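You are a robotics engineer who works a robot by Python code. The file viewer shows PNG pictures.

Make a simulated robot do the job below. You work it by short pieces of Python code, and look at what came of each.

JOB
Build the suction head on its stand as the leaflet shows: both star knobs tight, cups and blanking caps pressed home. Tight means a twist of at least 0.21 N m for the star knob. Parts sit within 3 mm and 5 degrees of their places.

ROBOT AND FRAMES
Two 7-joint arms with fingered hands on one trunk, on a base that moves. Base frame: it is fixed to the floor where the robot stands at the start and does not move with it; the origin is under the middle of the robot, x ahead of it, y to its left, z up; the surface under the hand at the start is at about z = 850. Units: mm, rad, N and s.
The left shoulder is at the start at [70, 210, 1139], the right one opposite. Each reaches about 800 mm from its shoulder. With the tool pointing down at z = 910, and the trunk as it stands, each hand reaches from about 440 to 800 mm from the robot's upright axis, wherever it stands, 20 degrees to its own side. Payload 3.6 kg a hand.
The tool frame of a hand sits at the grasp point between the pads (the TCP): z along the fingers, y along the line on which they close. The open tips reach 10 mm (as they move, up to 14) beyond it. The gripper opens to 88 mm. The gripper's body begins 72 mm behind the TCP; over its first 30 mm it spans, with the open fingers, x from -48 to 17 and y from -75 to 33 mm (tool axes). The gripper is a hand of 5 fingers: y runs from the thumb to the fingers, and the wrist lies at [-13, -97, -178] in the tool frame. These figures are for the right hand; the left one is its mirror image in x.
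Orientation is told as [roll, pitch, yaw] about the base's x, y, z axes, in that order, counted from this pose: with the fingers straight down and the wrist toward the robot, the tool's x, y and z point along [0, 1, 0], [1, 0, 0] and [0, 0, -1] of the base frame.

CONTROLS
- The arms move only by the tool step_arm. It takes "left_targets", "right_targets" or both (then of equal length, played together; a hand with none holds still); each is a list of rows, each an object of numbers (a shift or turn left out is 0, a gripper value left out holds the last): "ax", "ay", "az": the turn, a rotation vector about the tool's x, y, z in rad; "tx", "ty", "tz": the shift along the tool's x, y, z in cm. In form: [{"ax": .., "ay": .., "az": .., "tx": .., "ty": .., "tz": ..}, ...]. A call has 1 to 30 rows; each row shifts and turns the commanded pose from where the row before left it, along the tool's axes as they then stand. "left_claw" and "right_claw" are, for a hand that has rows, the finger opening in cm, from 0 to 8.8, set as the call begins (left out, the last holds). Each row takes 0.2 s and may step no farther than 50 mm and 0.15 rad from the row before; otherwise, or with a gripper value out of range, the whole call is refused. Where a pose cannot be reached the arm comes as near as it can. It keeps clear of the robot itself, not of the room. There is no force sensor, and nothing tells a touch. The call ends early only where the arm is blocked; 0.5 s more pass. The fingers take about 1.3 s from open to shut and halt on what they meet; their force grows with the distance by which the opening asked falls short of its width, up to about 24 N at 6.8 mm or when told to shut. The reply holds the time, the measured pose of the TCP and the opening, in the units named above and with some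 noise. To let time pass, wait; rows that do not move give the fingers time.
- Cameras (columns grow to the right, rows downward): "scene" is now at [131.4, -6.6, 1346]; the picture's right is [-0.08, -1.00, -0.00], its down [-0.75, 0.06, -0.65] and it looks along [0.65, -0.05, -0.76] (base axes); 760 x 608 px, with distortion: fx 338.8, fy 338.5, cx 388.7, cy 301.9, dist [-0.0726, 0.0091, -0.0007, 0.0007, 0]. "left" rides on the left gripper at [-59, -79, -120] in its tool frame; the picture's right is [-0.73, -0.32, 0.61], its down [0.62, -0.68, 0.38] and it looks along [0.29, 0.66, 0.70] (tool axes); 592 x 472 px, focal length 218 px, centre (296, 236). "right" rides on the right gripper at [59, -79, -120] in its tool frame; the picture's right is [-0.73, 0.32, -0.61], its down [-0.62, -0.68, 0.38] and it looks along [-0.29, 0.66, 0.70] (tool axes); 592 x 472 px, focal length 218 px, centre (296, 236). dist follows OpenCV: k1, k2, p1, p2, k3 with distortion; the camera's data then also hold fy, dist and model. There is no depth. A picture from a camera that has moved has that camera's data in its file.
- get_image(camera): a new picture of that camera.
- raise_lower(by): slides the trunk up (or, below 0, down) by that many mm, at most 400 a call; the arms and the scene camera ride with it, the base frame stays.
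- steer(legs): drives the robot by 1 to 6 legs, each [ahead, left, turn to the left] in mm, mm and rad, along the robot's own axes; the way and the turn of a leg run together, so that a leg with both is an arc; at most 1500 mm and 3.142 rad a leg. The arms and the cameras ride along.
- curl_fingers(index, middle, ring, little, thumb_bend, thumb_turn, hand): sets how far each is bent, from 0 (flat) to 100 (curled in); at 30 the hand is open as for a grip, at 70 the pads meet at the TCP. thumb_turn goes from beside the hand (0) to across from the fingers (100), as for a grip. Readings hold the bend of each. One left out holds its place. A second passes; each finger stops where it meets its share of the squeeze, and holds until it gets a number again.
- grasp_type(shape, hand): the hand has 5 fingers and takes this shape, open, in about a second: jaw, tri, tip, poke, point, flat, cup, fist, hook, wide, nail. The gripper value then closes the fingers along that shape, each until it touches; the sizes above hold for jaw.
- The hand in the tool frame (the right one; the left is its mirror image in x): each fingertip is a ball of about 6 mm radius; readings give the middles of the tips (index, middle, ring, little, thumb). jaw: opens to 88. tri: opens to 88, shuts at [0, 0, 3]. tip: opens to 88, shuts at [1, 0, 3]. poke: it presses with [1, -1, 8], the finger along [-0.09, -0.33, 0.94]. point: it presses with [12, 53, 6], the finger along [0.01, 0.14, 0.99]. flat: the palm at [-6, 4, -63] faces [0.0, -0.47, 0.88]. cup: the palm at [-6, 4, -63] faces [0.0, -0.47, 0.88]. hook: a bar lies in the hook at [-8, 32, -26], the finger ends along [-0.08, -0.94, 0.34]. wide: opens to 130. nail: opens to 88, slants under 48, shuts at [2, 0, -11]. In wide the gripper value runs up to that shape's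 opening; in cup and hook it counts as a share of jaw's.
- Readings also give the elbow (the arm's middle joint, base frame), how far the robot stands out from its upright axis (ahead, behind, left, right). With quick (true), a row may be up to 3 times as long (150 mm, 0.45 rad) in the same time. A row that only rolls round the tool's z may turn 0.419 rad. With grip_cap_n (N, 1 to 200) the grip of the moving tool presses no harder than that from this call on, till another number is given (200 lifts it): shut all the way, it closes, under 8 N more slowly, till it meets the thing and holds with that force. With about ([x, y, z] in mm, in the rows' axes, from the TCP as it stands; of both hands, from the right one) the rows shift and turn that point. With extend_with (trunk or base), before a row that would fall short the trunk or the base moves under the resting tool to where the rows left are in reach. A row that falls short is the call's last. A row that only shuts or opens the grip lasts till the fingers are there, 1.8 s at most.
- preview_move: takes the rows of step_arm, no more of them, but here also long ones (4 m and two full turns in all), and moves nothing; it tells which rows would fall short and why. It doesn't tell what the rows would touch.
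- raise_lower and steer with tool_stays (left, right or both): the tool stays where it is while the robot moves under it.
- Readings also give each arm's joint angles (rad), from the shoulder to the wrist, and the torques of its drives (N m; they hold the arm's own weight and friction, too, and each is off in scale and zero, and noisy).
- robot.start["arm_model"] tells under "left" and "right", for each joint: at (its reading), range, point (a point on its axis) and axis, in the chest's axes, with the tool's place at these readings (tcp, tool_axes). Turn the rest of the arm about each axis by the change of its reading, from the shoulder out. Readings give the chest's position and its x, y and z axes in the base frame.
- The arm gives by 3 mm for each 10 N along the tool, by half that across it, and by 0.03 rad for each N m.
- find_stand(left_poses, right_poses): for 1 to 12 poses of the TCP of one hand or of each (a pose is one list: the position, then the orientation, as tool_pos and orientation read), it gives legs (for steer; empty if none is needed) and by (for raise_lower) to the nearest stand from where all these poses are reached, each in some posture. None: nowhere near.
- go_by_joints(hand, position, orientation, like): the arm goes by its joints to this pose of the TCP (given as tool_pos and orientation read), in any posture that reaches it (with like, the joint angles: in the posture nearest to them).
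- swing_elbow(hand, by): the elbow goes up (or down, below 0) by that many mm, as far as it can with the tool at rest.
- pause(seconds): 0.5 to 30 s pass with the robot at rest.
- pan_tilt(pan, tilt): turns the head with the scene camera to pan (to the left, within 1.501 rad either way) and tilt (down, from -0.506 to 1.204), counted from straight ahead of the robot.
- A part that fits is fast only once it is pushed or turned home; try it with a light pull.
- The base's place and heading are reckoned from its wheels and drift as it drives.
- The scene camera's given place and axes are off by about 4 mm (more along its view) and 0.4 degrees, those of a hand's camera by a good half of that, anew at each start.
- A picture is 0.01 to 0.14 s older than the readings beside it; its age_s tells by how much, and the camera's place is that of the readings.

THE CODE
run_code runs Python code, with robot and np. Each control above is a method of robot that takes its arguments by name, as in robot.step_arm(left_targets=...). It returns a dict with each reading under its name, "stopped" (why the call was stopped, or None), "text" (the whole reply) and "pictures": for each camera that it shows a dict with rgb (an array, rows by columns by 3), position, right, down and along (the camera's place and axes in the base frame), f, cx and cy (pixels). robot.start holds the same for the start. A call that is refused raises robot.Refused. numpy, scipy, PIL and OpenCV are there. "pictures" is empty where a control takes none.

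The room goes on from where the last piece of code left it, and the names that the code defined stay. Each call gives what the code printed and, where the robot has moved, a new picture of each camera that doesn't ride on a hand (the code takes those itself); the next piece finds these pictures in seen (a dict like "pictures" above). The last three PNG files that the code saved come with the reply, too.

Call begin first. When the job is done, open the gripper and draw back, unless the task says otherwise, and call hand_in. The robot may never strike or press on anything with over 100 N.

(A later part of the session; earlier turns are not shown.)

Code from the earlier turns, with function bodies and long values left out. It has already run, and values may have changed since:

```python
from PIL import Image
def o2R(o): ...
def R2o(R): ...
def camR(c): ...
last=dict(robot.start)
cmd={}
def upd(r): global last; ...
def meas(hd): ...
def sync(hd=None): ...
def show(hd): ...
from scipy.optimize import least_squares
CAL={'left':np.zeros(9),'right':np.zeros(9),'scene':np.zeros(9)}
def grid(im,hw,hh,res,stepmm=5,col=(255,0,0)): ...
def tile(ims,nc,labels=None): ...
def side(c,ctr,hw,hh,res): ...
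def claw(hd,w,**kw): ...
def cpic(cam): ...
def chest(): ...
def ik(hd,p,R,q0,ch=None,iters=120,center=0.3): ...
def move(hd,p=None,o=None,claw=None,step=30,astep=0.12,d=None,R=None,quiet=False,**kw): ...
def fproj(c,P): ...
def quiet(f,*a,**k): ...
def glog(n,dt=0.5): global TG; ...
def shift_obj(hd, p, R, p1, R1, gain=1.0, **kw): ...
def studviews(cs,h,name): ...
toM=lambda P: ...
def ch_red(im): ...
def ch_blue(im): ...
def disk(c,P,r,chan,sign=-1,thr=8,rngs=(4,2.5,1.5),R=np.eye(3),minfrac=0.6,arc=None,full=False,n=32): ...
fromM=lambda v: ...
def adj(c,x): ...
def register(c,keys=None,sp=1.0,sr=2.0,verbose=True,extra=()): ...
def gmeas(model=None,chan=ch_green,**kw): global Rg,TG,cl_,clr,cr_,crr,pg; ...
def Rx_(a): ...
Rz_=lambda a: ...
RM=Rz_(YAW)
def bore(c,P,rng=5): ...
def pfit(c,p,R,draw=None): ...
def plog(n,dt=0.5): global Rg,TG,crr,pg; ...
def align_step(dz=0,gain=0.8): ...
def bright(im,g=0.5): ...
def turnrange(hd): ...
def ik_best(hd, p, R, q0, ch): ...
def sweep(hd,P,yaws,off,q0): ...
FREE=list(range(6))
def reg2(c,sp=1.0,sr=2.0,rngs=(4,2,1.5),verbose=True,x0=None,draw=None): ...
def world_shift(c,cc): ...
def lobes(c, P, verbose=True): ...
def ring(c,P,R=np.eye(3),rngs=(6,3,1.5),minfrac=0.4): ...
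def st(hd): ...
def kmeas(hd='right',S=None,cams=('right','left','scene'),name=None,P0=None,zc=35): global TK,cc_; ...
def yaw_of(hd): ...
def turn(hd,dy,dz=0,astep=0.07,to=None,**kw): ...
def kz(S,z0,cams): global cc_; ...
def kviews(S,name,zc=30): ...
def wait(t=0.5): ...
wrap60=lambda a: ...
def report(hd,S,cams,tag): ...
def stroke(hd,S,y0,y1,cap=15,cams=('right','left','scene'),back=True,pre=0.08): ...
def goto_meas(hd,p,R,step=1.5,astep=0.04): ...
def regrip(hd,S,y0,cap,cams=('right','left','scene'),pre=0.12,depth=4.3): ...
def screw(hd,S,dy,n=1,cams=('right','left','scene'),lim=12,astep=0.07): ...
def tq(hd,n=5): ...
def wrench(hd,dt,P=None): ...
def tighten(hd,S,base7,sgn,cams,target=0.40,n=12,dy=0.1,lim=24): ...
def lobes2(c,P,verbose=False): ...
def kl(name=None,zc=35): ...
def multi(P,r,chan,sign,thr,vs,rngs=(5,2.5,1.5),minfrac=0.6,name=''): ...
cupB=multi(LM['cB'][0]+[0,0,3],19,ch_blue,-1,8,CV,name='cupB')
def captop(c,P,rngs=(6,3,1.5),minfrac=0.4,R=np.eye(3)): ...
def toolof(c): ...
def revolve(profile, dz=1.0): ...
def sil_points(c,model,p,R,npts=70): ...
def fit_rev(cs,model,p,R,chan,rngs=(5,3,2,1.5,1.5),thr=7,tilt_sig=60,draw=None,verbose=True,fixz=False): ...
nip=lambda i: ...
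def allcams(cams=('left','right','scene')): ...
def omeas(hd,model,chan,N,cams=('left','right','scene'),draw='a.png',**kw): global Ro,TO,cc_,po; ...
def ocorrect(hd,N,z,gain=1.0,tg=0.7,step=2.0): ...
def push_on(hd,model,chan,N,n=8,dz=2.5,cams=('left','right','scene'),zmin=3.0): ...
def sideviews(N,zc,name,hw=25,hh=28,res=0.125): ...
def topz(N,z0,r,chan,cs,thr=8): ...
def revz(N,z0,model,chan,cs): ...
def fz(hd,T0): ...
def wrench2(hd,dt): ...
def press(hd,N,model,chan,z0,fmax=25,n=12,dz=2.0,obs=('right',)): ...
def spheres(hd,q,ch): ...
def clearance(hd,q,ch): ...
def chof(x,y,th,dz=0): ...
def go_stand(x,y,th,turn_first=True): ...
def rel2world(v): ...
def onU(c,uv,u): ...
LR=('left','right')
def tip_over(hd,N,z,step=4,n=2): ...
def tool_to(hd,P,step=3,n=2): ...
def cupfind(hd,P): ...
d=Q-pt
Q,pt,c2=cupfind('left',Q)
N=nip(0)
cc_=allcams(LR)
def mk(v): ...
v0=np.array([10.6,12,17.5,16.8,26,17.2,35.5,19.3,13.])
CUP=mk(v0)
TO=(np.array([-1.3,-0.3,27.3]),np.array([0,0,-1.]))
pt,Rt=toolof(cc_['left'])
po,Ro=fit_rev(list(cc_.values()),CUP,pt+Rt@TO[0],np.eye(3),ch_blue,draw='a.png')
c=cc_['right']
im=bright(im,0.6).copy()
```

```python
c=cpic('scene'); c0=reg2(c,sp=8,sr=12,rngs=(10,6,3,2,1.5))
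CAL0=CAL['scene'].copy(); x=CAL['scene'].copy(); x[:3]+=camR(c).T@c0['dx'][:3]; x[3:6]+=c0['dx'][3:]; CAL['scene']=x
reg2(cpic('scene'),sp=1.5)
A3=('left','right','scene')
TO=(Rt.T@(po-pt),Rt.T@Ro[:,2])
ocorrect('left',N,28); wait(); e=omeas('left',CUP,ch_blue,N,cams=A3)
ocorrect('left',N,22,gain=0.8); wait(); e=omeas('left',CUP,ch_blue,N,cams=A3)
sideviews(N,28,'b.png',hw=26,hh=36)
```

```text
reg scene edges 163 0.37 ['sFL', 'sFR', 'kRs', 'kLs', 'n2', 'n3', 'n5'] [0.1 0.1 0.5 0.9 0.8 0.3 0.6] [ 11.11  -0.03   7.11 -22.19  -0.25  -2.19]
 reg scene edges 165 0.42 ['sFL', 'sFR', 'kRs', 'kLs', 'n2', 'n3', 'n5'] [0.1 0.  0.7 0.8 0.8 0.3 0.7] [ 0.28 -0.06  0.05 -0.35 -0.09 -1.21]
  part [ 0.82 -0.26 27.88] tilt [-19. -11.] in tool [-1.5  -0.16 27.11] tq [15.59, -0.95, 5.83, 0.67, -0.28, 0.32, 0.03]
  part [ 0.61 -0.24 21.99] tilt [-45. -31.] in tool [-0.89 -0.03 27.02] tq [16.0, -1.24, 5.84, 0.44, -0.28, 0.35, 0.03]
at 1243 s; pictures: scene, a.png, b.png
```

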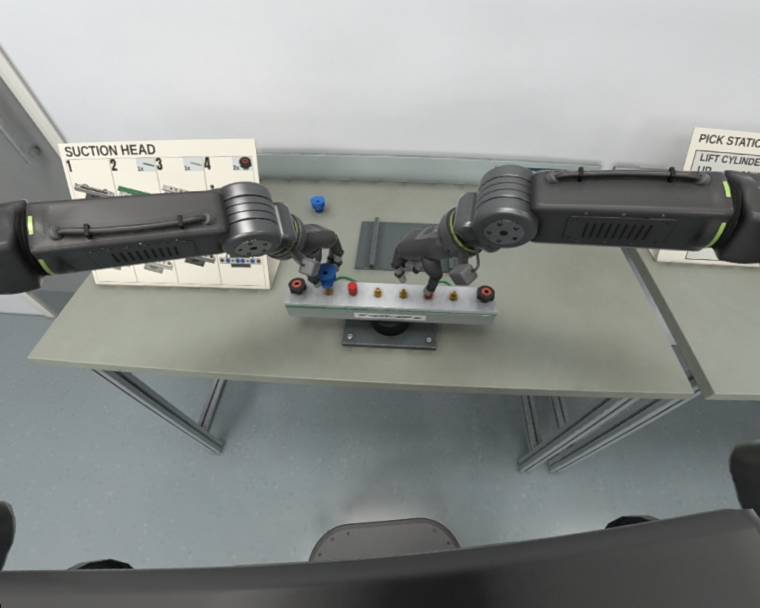

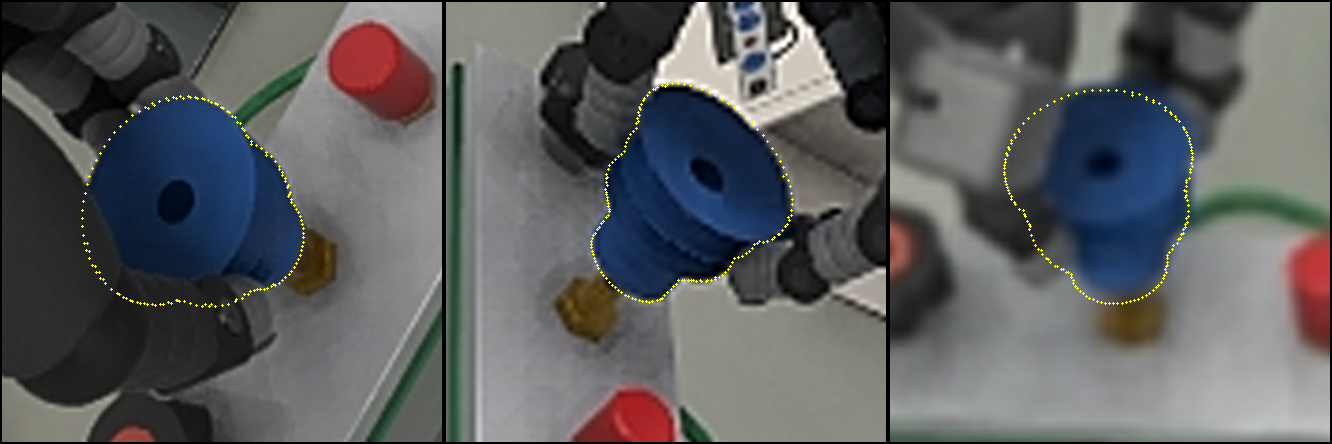

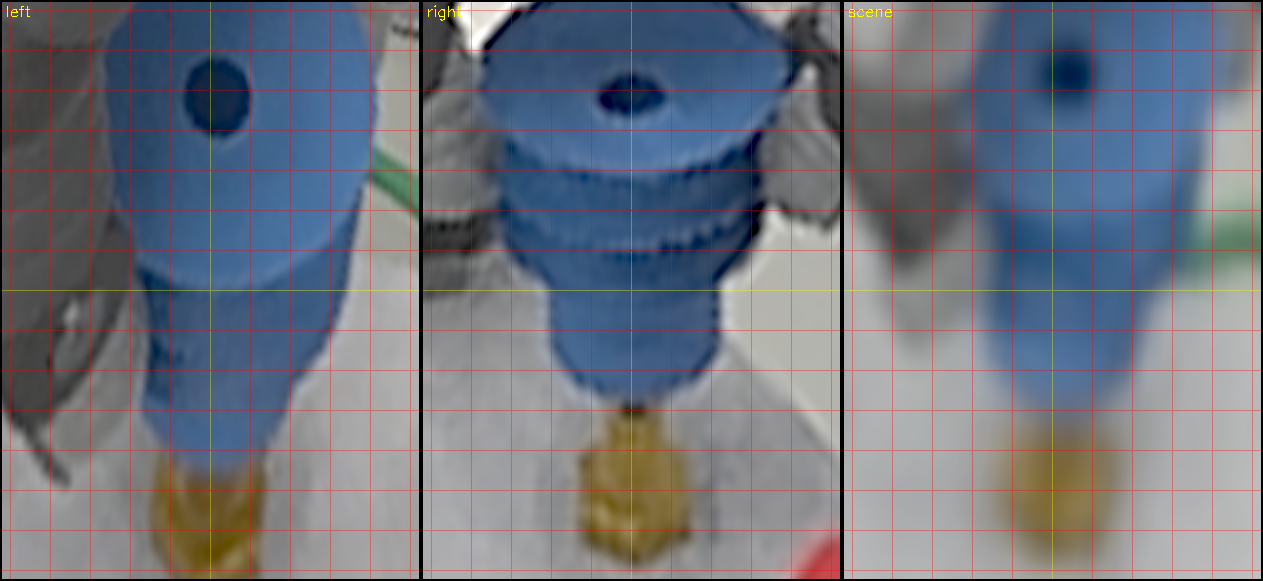

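```python
def hole(cs,P):
    ob=[]
    for c in cs.values():
        b=disk(c,P,3.85,ch_blue,1,8,full=True,rngs=(4,2,1.5))
        if b is not None: ob.append((c,b[0]))
    if len(ob)<2: return np.full(3,np.nan)
    return least_squares(lambda x:np.concatenate([fproj(c,x)[0]-uv for c,uv in ob]),P).x
e=omeas('left',CUP,ch_blue,N,cams=LR); Hh=hole(cc_,po+Ro[:,2]*31.7); print('hole',(Hh-N)@RM)
move('left',d=[-e[0]*0.8,-e[1]*0.8,-2],step=1,quiet=True); wait()
e=omeas('left',CUP,ch_blue,N,cams=LR); Hh=hole(cc_,po+Ro[:,2]*31.7); print('hole',(Hh-N)@RM)
sideviews(N,28,'b.png',hw=26,hh=36)
```

```text
part [ 0.54 -0.12 22.1 ] tilt [-49. -34.] in tool [-0.82 -0.14 26.91] tq [16.0, -1.24, 5.84, 0.44, -0.28, 0.35, 0.03]
hole [-0.89 -1.09 53.38]
  part [ 0.56 -1.26 18.95] tilt [-30.   1.] in tool [-1.47  0.71 28.02] tq [15.44, -0.87, 5.95, 0.51, -0.29, 0.34, 0.01]
hole [-0.38 -1.   50.68]
at 1244 s; pictures: scene, a.png, b.png
```

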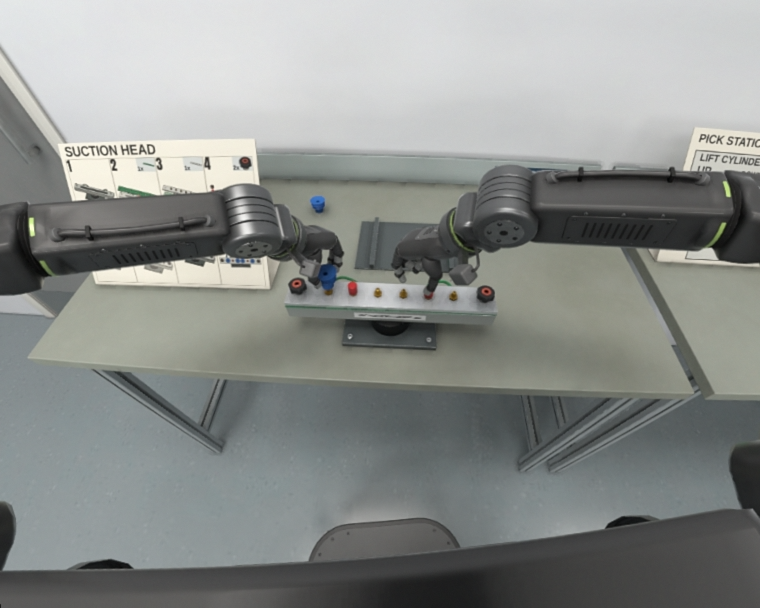

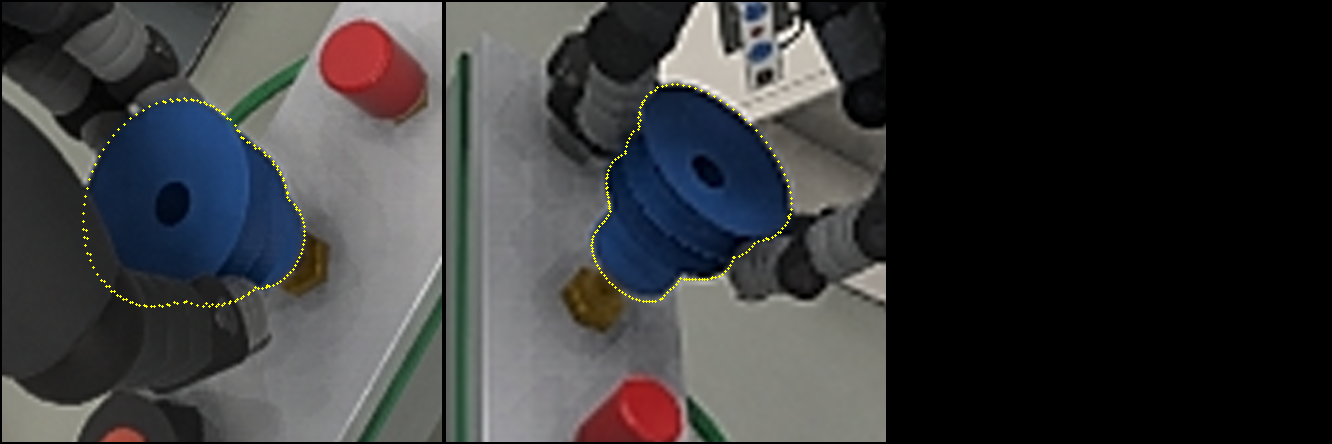

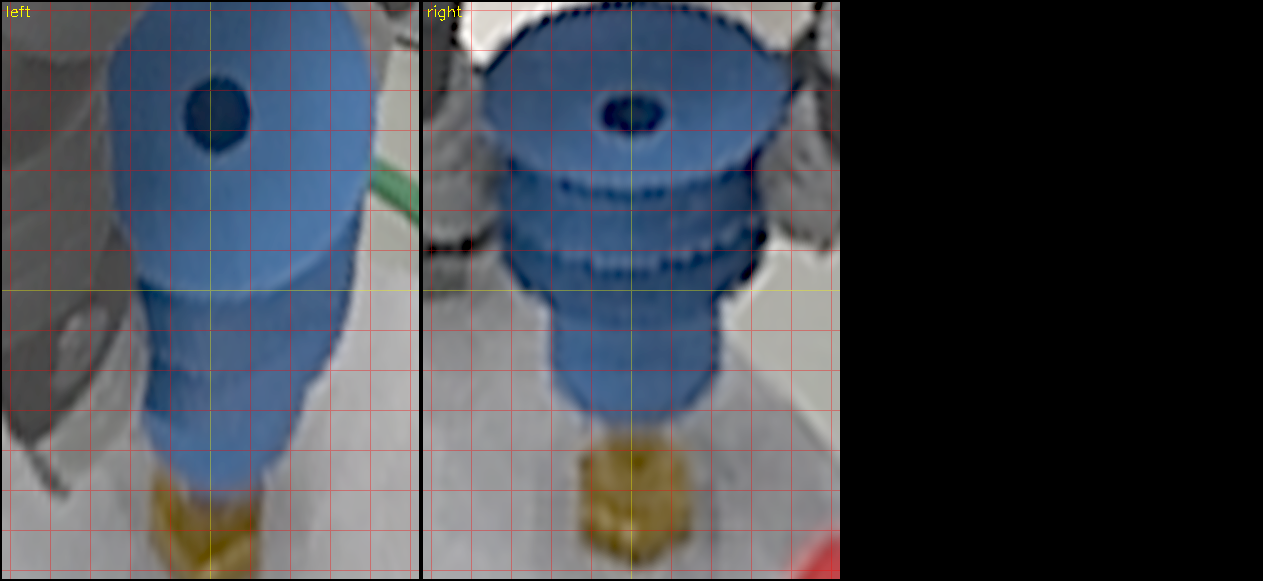

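```python
move('left',d=RM@np.array([-0.3,1.1,0]),step=1,quiet=True); wait()
e=omeas('left',CUP,ch_blue,N,cams=LR); Hh=hole(cc_,po+Ro[:,2]*31.7); print('hole',(Hh-N)@RM)
if 0 in FREE: FREE.remove(0)
if np.linalg.norm(e[:2])<0.9:
    e=push_on('left',CUP,ch_blue,N,n=5,dz=2.5,cams=LR,zmin=7.5); print(last['left_fingertips'])
sideviews(N,24,'b.png',hw=26,hh=36)
```

```text
part [-0.94 -0.04 19.74] tilt [-8. -4.] in tool [-1.72  0.05 27.58] tq [15.31, -0.95, 5.89, 0.54, -0.29, 0.33, 0.05]
hole [nan nan nan]
at 1245 s; pictures: scene, a.png, b.png
```

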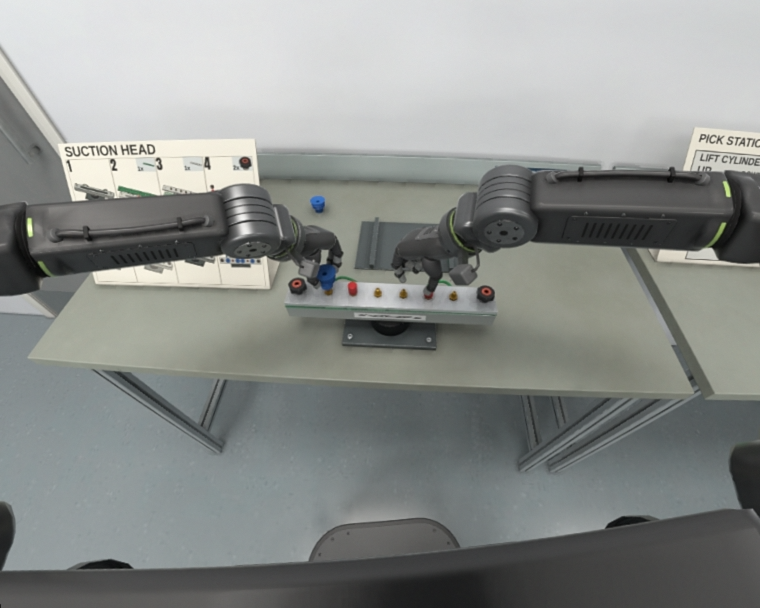

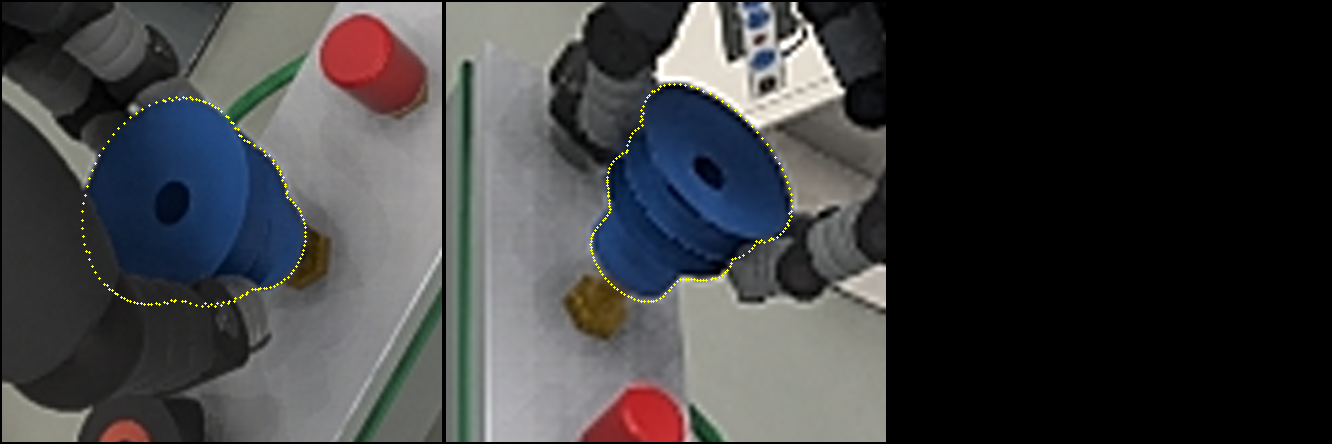

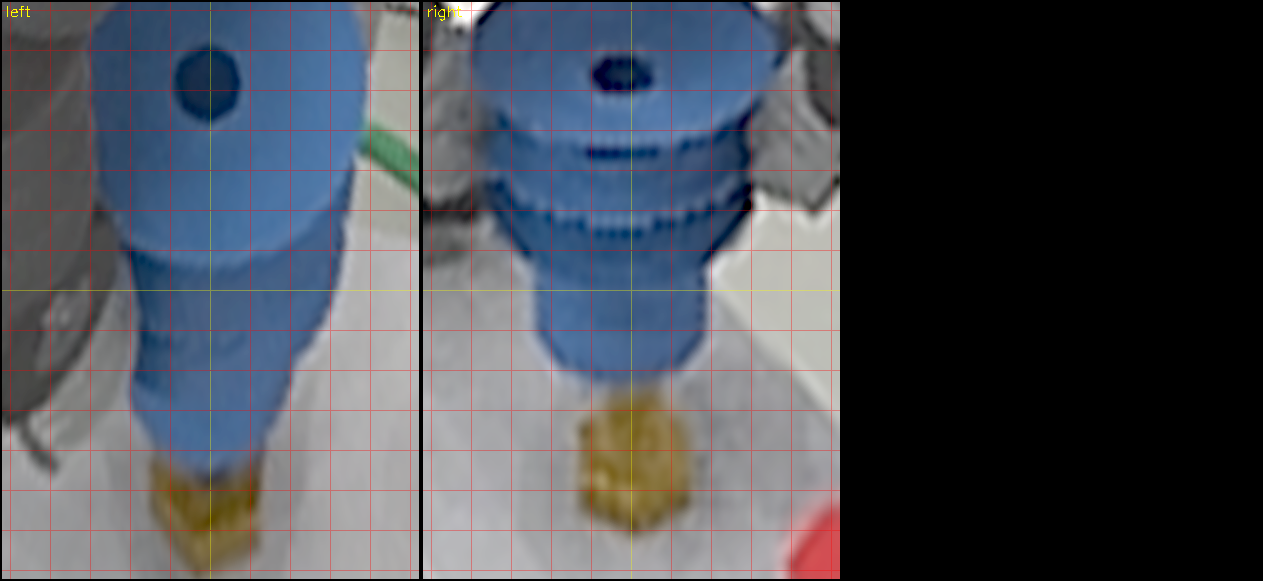

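```python
move('left',d=RM@np.array([0.7,0,-1.5]),step=1,quiet=True); wait()
e=omeas('left',CUP,ch_blue,N,cams=LR)
if np.linalg.norm(e[:2])<0.9:
    e=push_on('left',CUP,ch_blue,N,n=5,dz=2.5,cams=LR,zmin=7.5); print(last['left_fingertips'])
sideviews(N,24,'b.png',hw=26,hh=36)
```

```text
part [-1.2   0.19 18.77] tilt [-11. -13.] in tool [-1.59 -0.47 26.78] tq [15.48, -0.91, 5.78, 0.55, -0.27, 0.33, 0.0]
at 1246 s; pictures: scene, a.png, b.png
```

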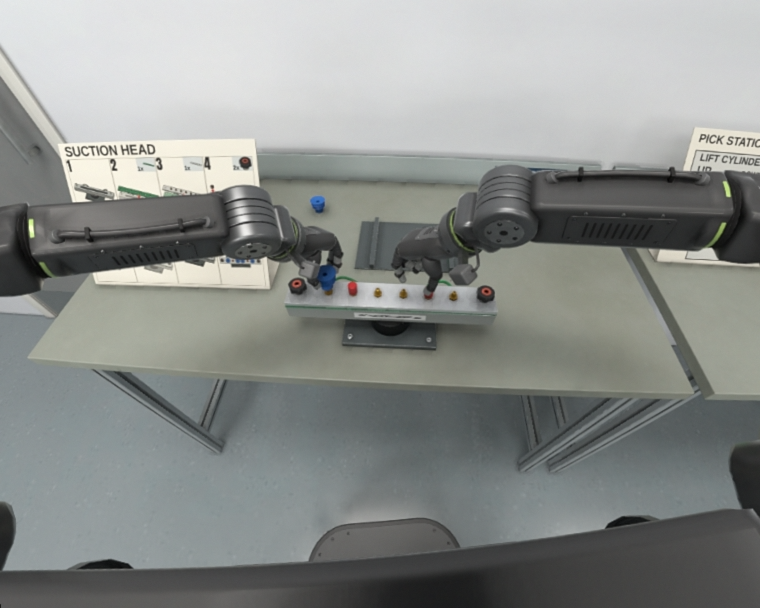

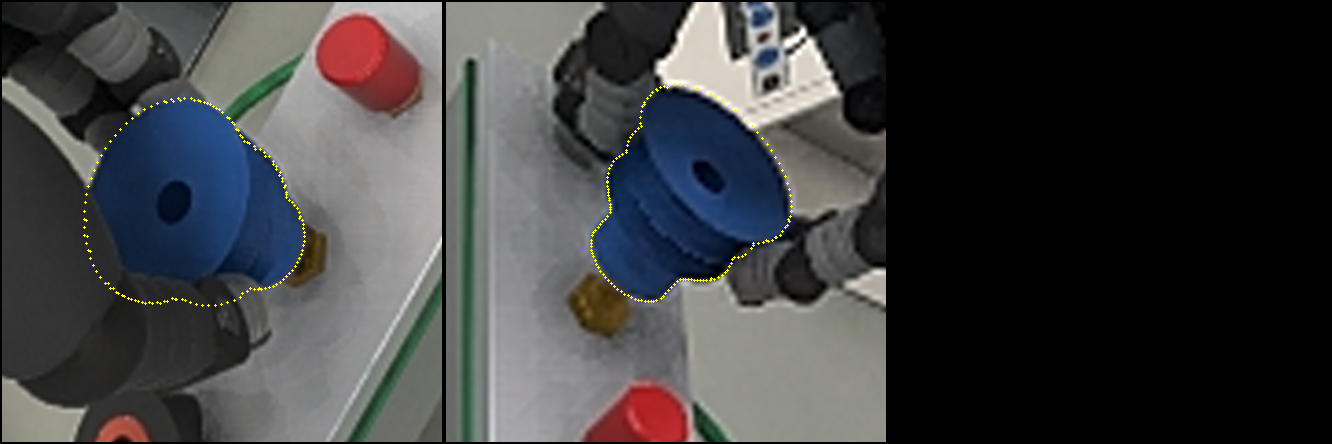

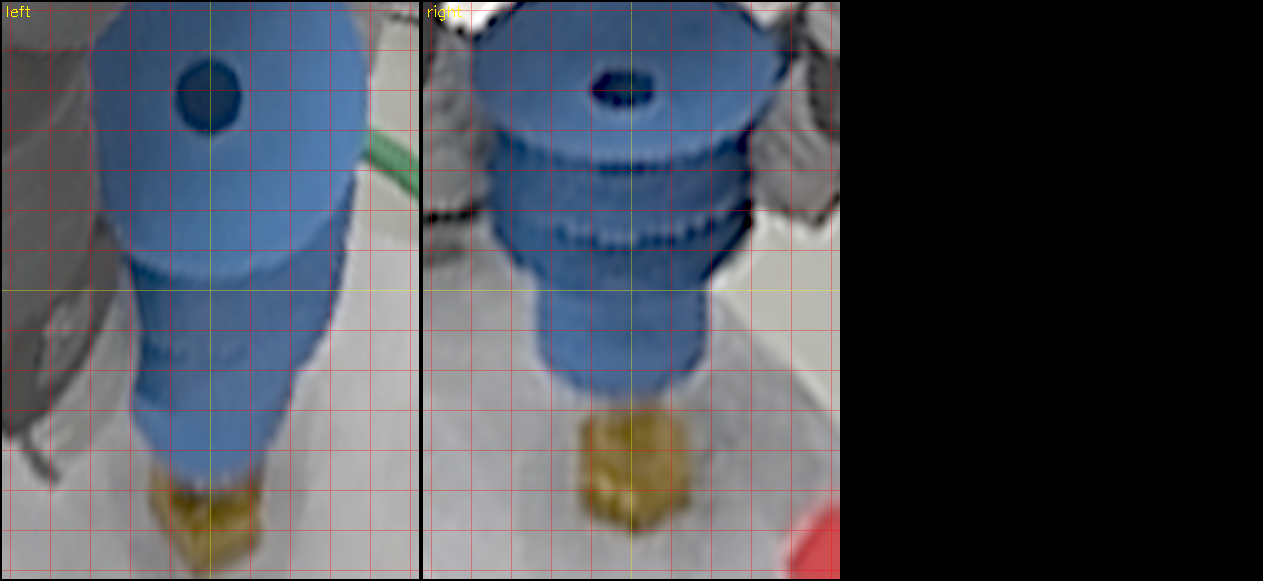

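```python
def centre(hd,model,chan,N,tol=0.65,n=6,cams=LR):
    e=po-N
    for i in range(n):
        if np.linalg.norm(e[:2])<tol: return True
        move(hd,d=[-e[0]*0.6,-e[1]*0.6,0],step=1,quiet=True); wait()
        e=omeas(hd,model,chan,N,cams=cams,rngs=(3,2,1.5,1.5))
    return np.linalg.norm(e[:2])<tol
if centre('left',CUP,ch_blue,N):
    e=push_on('left',CUP,ch_blue,N,n=5,dz=2.5,cams=LR,zmin=7.5); print(last['left_fingertips'])
sideviews(N,24,'b.png',hw=26,hh=36)
```

```text
part [ 0.08  0.12 19.07] tilt [-14.  -9.] in tool [-1.75 -0.42 26.71] tq [15.3, -0.83, 5.85, 0.66, -0.3, 0.36, 0.03]
  part [ 0.41  0.18 16.43] tilt [ -7. -15.] in tool [-1.57 -0.4  26.93] tq [14.83, -1.41, 5.82, 0.44, -0.38, 0.4, 0.04]
  part [-0.44 -0.52 14.45] tilt [  2. -11.] in tool [-2.32 -0.29 26.46] tq [15.52, -0.64, 5.89, 0.73, -0.28, 0.36, 0.01]
  part [ 0.07 -0.15 12.09] tilt [-15. -27.] in tool [-2.14 -0.6  25.8 ] tq [14.95, -1.19, 5.69, 0.64, -0.39, 0.39, 0.04]
  part [-0.59 -0.63  9.75] tilt [  2. -16.] in tool [-2.78 -0.81 25.96] tq [14.71, -1.54, 5.81, 0.54, -0.24, 0.36, 0.02]
  part [-0.28 -0.8   7.22] tilt [ -6. -21.] in tool [-3.02 -0.54 26.28] tq [14.26, -0.69, 5.53, 1.37, -0.07, 0.25, 0.08]
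[[-6.7, 16.5, 3.8], [7.0, 16.3, 3.9], [22.3, -4.1, -53.4], [30.4, -4.6, -57.8], [-1.0, -20.3, 2.8]]
at 1252 s; pictures: scene, a.png, b.png
```

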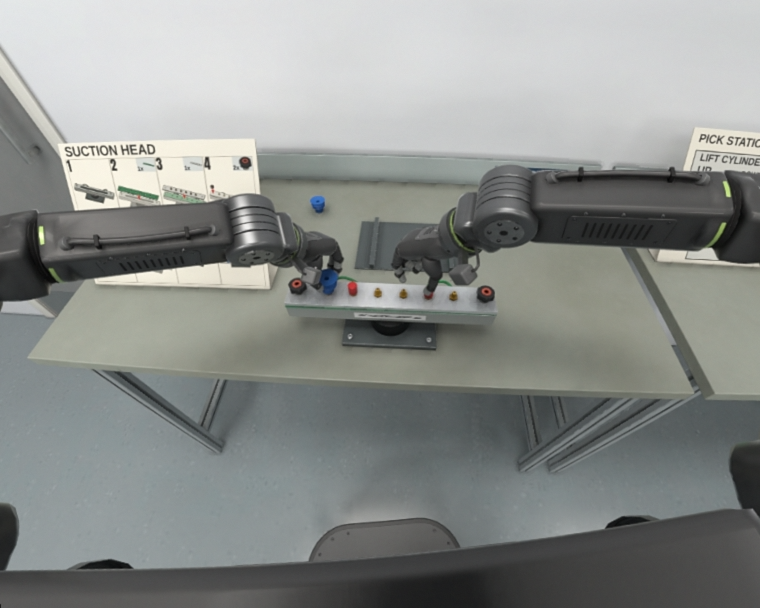

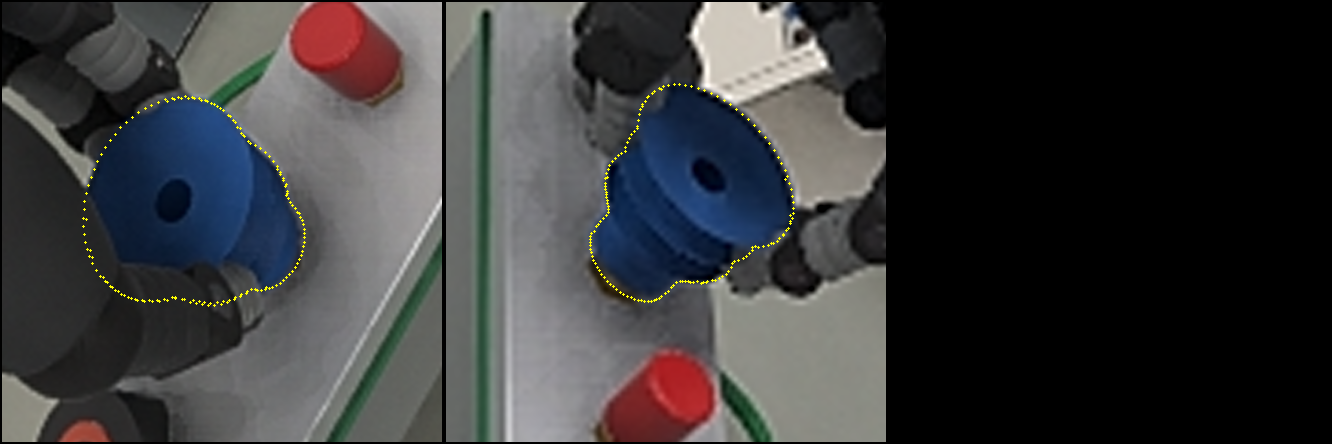

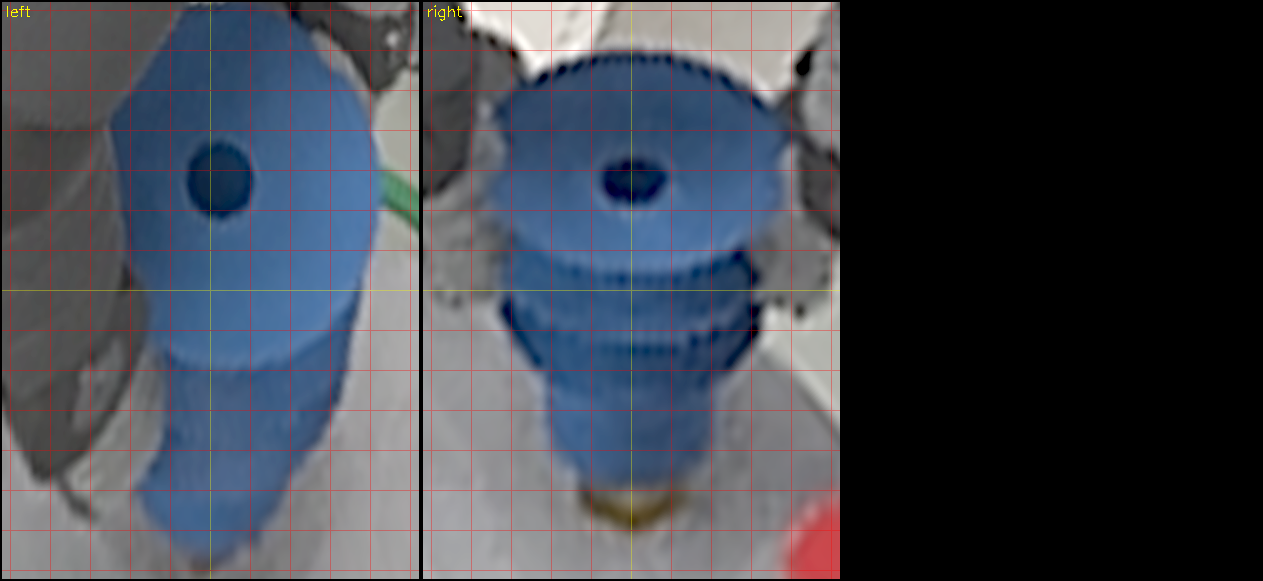

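```python
claw('left',56); wait(); sync('left'); move('left',d=[0,0,45],step=4); wait()
def seat(N,model,chan,cams=LR,draw='a.png'):
    global cc_
    cc_=allcams(cams); p_,R_=fit_rev(list(cc_.values()),model,N+[0,0,5.5],np.eye(3),chan,draw=draw,verbose=False)
    print('seat',(p_-N)@RM,(R_[:,2]@RM*1000)[:2].round(), 'hole',(hole(cc_,p_+R_[:,2]*31.7)-N)@RM if model is CUP else '')
seat(N,CUP,ch_blue); sideviews(N,24,'b.png',hw=26,hh=36)
```

```text
left pos [ 494.1   -4.9 1017.6] ori [0.017, -0.012, -0.596] w 54.3 err [-0.2 -0.2 -0.2] [-1. -1. -1.]
seat [0.51 0.17 4.3 ] [-4.  0.] hole [ 0.63  0.28 35.64]
at 1258 s; pictures: scene, a.png, b.png
```

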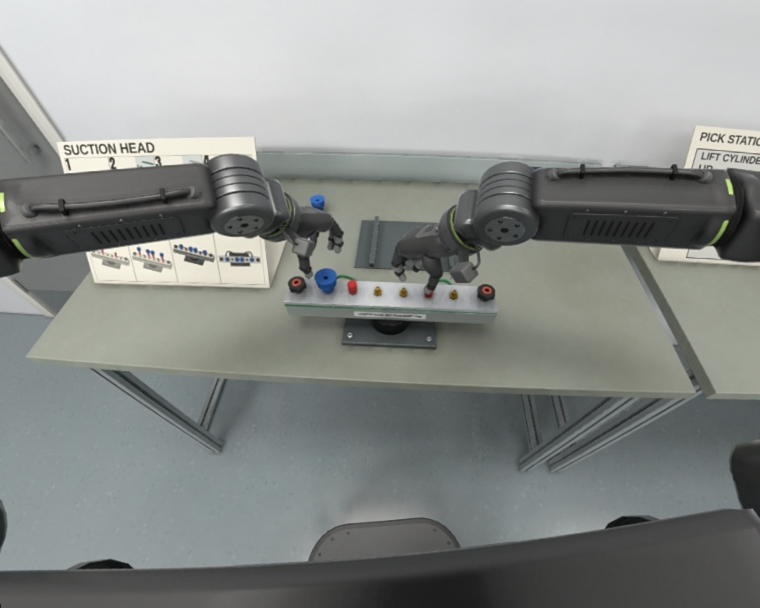

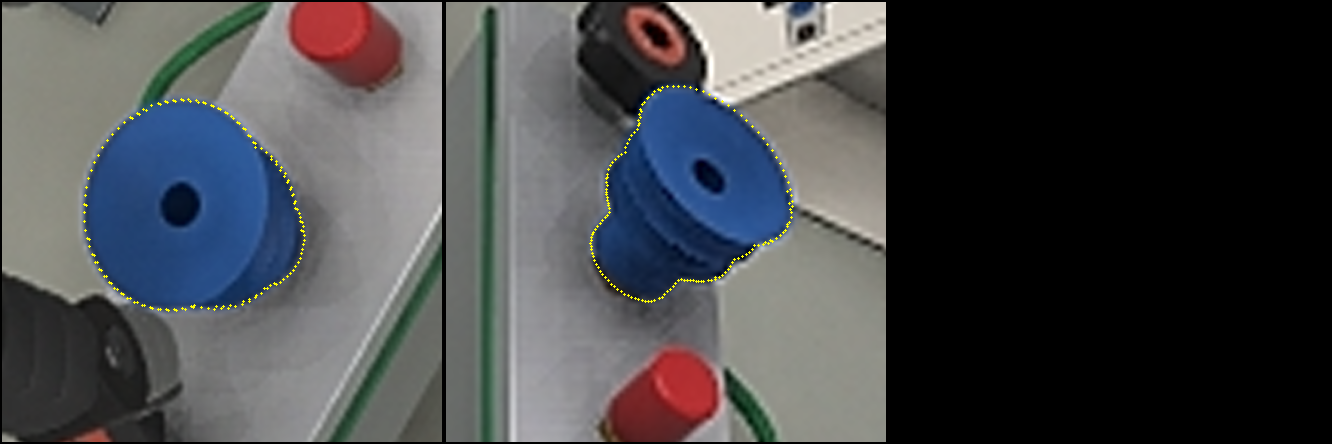

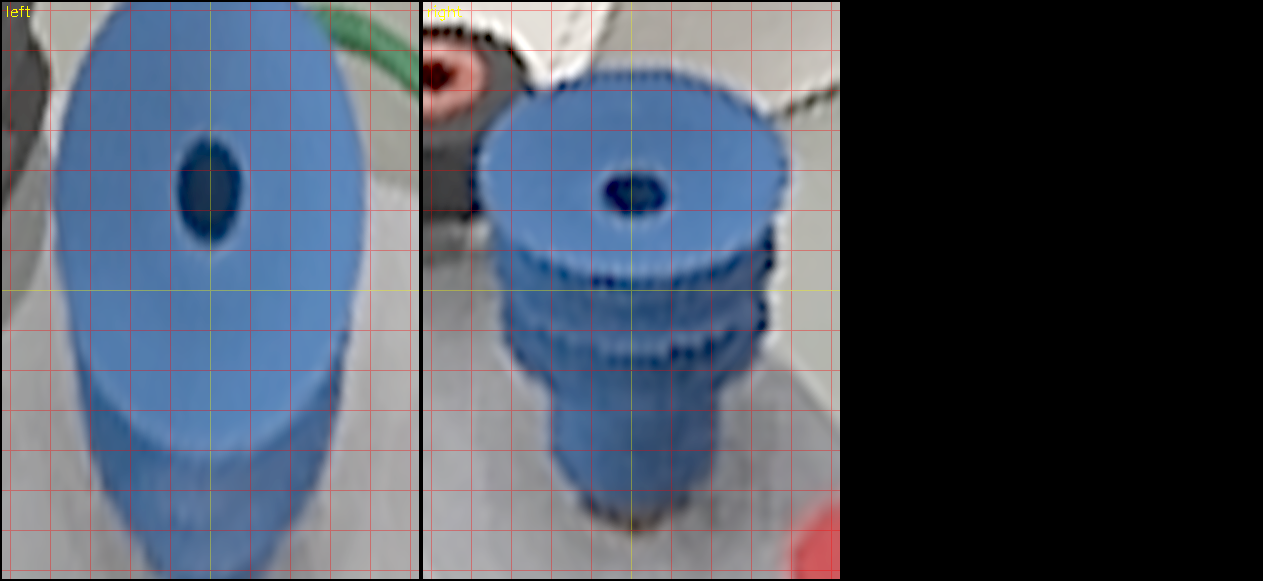

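```python
move('left',[N[0],N[1],N[2]+85],o=[0,0,-0.6],step=4,quiet=True)
upd(robot.grasp_type(shape='poke',hand='left')); wait()
tip_over('left',N,51)
cs=press('left',N,CUP,ch_blue,4.5,fmax=22,n=16,obs=('right',))
cc_=allcams(LR); sideviews(N,30,'b.png',hw=26,hh=36)
```

```text
tip [-3.76  1.14 81.53]
tip [-0.06  0.64 51.21]
tip [ 0.41 -0.06 50.97]
0 F [0.02 0.31 0.16] tool z 52.9 {'right': (4.22, 6.1)} tip [-1.3, -0.5, 2.7]
1 F [-0.07  0.07  0.07] tool z 48.4 {'right': (4.17, 6.05)} tip [-1.3, -0.5, 2.7]
2 F [-0.17  0.16  0.1 ] tool z 48.5 {'right': (4.23, 6.11)} tip [-1.3, -0.5, 2.7]
3 F [-0.05  0.24 -2.04] tool z 45.5 {'right': (4.26, 6.2)} tip [-2.1, 0.0, 2.0]
4 F [ 1.09 -1.11 -9.47] tool z 46.8 {'right': (4.58, 5.93)} tip [-2.4, 0.4, 1.8]
5 F [  1.22  -1.8  -12.48] tool z 46.9 {'right': (4.42, 6.08)} tip [-2.4, 0.4, 1.8]
6 F [  1.77  -2.14 -16.96] tool z 46.6 {'right': (4.27, 5.95)} tip [-2.3, -1.1, 2.6]
7 F [  1.69  -2.96 -19.41] tool z 46.6 {'right': (4.36, 5.97)} tip [-2.3, -1.1, 2.6]
8 F [  2.39  -3.6  -23.66] tool z 46.4 {'right': (4.29, 6.16)} tip [-1.5, -0.1, 1.9]
at 1281 s; pictures: scene, b.png
```

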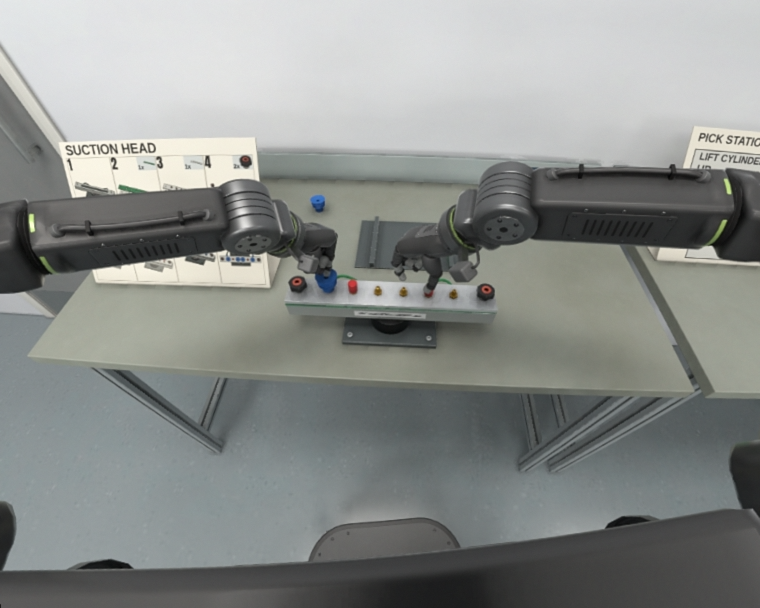

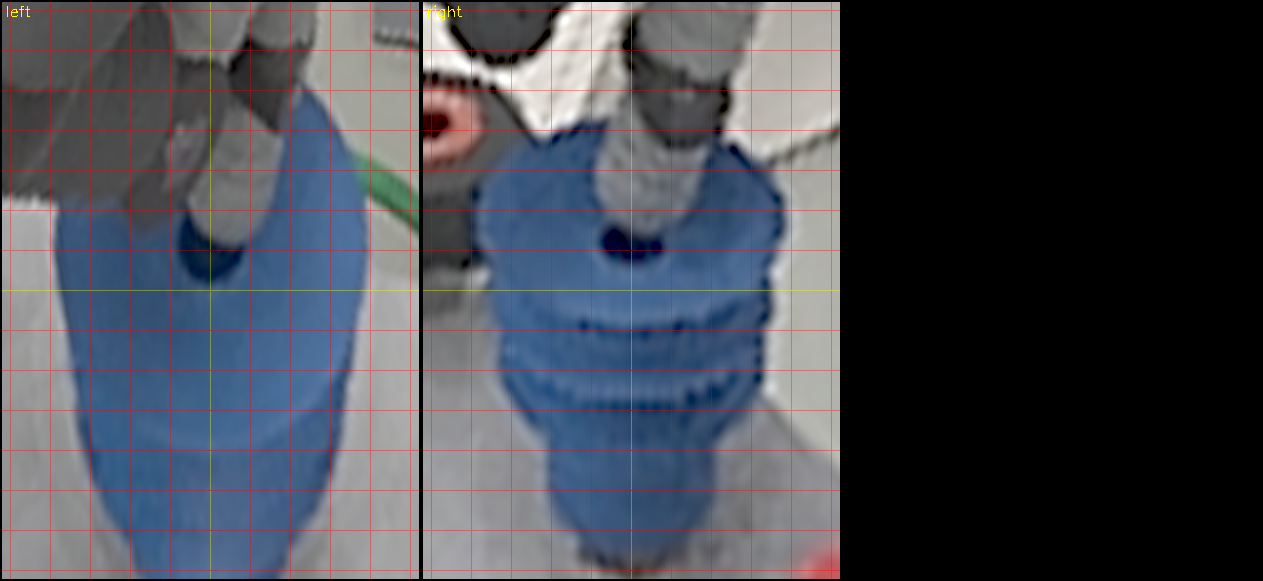

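```python
def unpress(hd,N,yaw,z=85):
    move(hd,d=[0,0,20],step=2,quiet=True); sync(hd); move(hd,[N[0],N[1],N[2]+z],o=[0,0,yaw],step=5,quiet=True)
def pulltest(hd,N,obs,shape='tri'):
    upd(robot.grasp_type(shape=shape,hand=hd)); claw(hd,54); wait()
    tool_to(hd,N+[0,0,58]); move(hd,d=[0,0,-26],step=3,quiet=True); wait()
    claw(hd,0,grip_cap_n=4); wait(); print(last[hd+'_fingertips'])
    T0=tq(hd,2).mean(0); z0=meas(hd)[0][2]
    for i in range(4):
        move(hd,d=[0,0,1.5],step=1,quiet=True); F_=fz(hd,T0); cs=allcams(obs)
        print(i,F_@RM,round(meas(hd)[0][2]-z0,1),revz(N,4.5,CUP,ch_blue,cs))
        if F_[2]>3.0: break
    claw(hd,54); wait(); sync(hd); move(hd,d=[0,0,45],step=4,quiet=True); wait()
unpress('left',N,-0.6); pulltest('left',N,('right',)); seat(N,CUP,ch_blue)
```

```text
tool-P [ 0.08 -0.16  0.01]
[[-7.5, 19.6, 3.3], [7.1, 20.2, 3.3], [21.0, -4.8, -52.4], [31.2, -5.1, -55.7], [-0.1, -23.0, 2.0]]
0 [0.34 0.02 2.4 ] 0.5 {'right': (4.33, 6.08)}
1 [ 0.81 -0.26  2.99] 3.3 {'right': (4.26, 6.04)}
2 [ 0.45 -0.53  2.1 ] 4.7 {'right': (4.03, 5.9)}
3 [-1.28 -0.47  3.75] 7.0 {'right': (4.22, 6.11)}
seat [0.42 0.01 4.52] [-10.  -2.] hole [ 0.33 -0.   35.95]
at 1310 s; pictures: scene, a.png
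```

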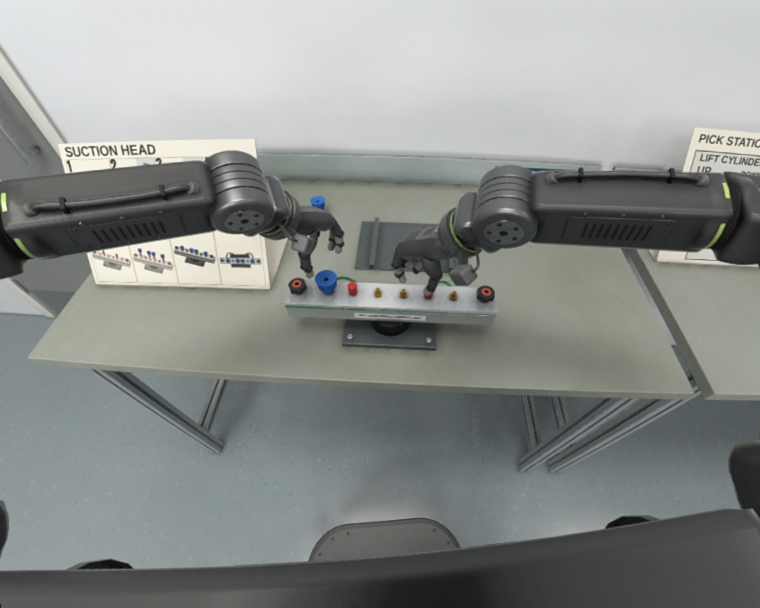

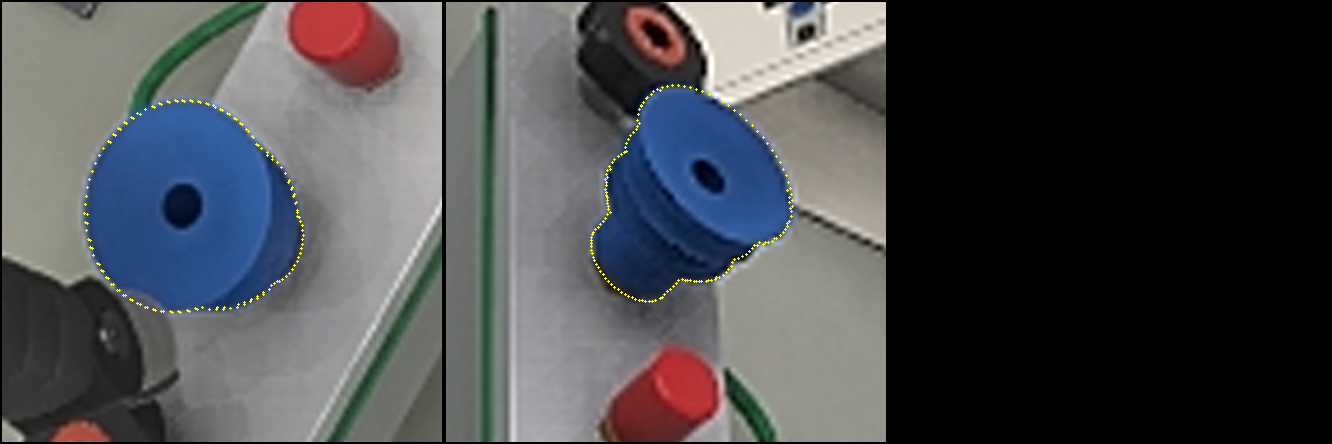

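```python
move('left',[440,60,1100],step=12); move('left',[410,178,1180],o=[0,0,-0.3],step=15,astep=0.05)
move('right',[440,-200,1080],step=12); move('right',[470,-330,1100],o=[0,0,0.37],step=15,astep=0.05)
print(chest(), last['stands out'])
q0=np.array(last['right_joint angles']); print(q0)
```

```text
left pos [ 440.6   60.2 1099.7] ori [0.0, -0.002, -0.603] w 55.5 err [ 0.6  0.2 -0.3] [ 1. -3.  1.]
left pos [ 409.1  177.2 1180.5] ori [0.0, -0.007, -0.301] w 55.5 err [-0.9 -0.8  0.5] [-2. -7. -1.]
right pos [ 437.7 -199.5 1080.5] ori [-0.001, -0.001, 0.9] w 30.9 err [-2.3  0.5  0.5] [ 3.  1. -0.]
right pos [ 470.4 -331.  1098.6] ori [0.008, -0.003, 0.376] w 30.9 err [ 0.4 -1.  -1.4] [9. 0. 6.]
(array([ -38.5,  -71.1, 1216.8]), array([[ 1.  ,  0.01,  0.  ],
       [-0.01,  1.  ,  0.  ],
       [-0.  ,  0.  ,  1.  ]])) [553.0, 267.0, 564.0, 557.0]
[ 1.93  1.22 -1.79  2.    1.47 -1.03  0.46]
at 1320 s; pictures: scene
```

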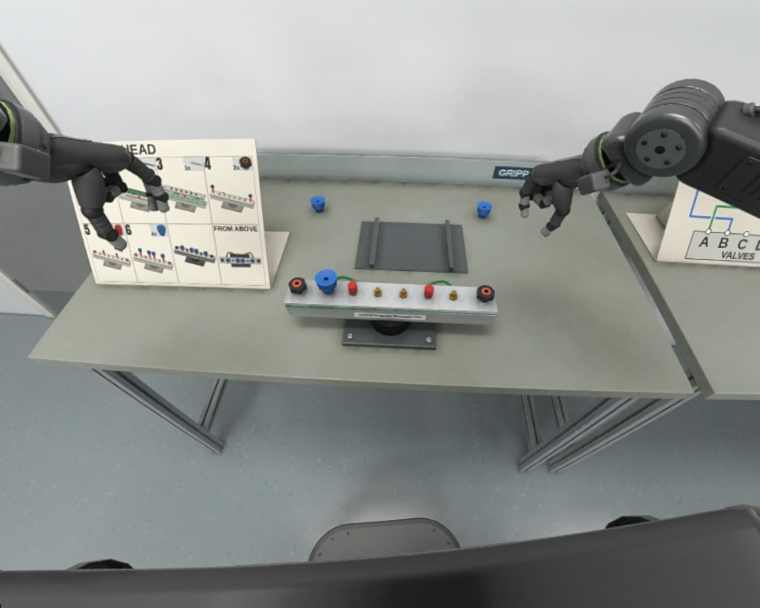

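```python
for st_ in [(100,-160,0),(130,-70,0),(150,-70,0),(120,-120,0)]:
    for yaw in (0.0,0.37):
        ch=chof(*st_,dz=70)
        q,e_,mg,el=ik('right',np.array([cupB[0],cupB[1],878.]),o2R([0,0,yaw]),q0,ch); print(st_,yaw,q.round(2),round(e_,1),round(mg,2),el.round(),clearance('right',q,ch))
```

```text
(100, -160, 0) 0.0 [ 1.32  0.52 -1.64  0.96  1.1  -0.73  0.68] 0.0 0.68 [ 439. -497. 1139.] (117, 'fing')
(100, -160, 0) 0.37 [ 1.29  0.51 -1.56  0.83  1.52 -0.67 -0.08] 0.0 0.75 [ 438. -495. 1133.] (122, 'fing')
(130, -70, 0) 0.0 [ 1.29  0.75 -1.61  1.09  1.16 -0.69  0.55] 0.0 0.73 [ 432. -468. 1143.] (117, 'fing')
(130, -70, 0) 0.37 [ 1.26  0.73 -1.54  0.93  1.65 -0.66 -0.26] 0.0 0.75 [ 434. -463. 1137.] (122, 'fing')
(150, -70, 0) 0.0 [ 1.29  0.83 -1.62  1.22  1.09 -0.7   0.64] 0.0 0.71 [ 437. -486. 1146.] (117, 'fing')
(150, -70, 0) 0.37 [ 1.26  0.82 -1.56  1.09  1.57 -0.64 -0.14] 0.0 0.77 [ 438. -484. 1141.] (122, 'fing')
(120, -120, 0) 0.0 [ 1.31  0.66 -1.64  1.09  1.09 -0.72  0.68] 0.0 0.69 [ 439. -494. 1142.] (117, 'fing')
(120, -120, 0) 0.37 [ 1.28  0.65 -1.57  0.95  1.54 -0.66 -0.09] 0.0 0.76 [ 438. -493. 1136.] (122, 'fing')
at 1320 s; pictures: none, as the robot has not moved
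```

```python
go_stand(125,-70,-0.012)
upd(robot.grasp_type(shape='tri',hand='right')); claw('right',58)
move('right',[cupB[0],cupB[1],1000],o=[0,0,0.3],step=12); move('right',[cupB[0],cupB[1],945],step=6); wait()
Q,pt,c=cupfind('right',cupB); print(last['right_fingertips'])
Image.fromarray(c['rgb']).resize((1184,944),Image.BICUBIC).save('a.png')
```

```text
[] [122.7, -72.9, -0.01] chest [122.9, -71.5, 1216.0]
right pos [ 799.3 -385.4 1000.6] ori [0.004, -0.001, 0.299] w 59.7 err [-0.05  1.99  0.6 ] [ 4.  0. -1.]
right pos [ 799.5 -385.5  944.5] ori [0.004, -0.001, 0.299] w 59.7 err [ 0.15  1.89 -0.5 ] [ 4.  0. -1.]
 lip (array([ 797.9, -391.6,  886.8]), np.float64(19.3), np.float64(0.71875)) hole [ 797.8 -391.7  883. ]
 in tool [-3.6  -2.87 56.83]
[[7.8, 35.4, 3.4], [-7.5, 34.4, 2.5], [-20.8, -6.0, -45.6], [-30.9, -7.4, -51.2], [0.3, -35.3, 3.0]]
at 1331 s; pictures: scene, a.png
```

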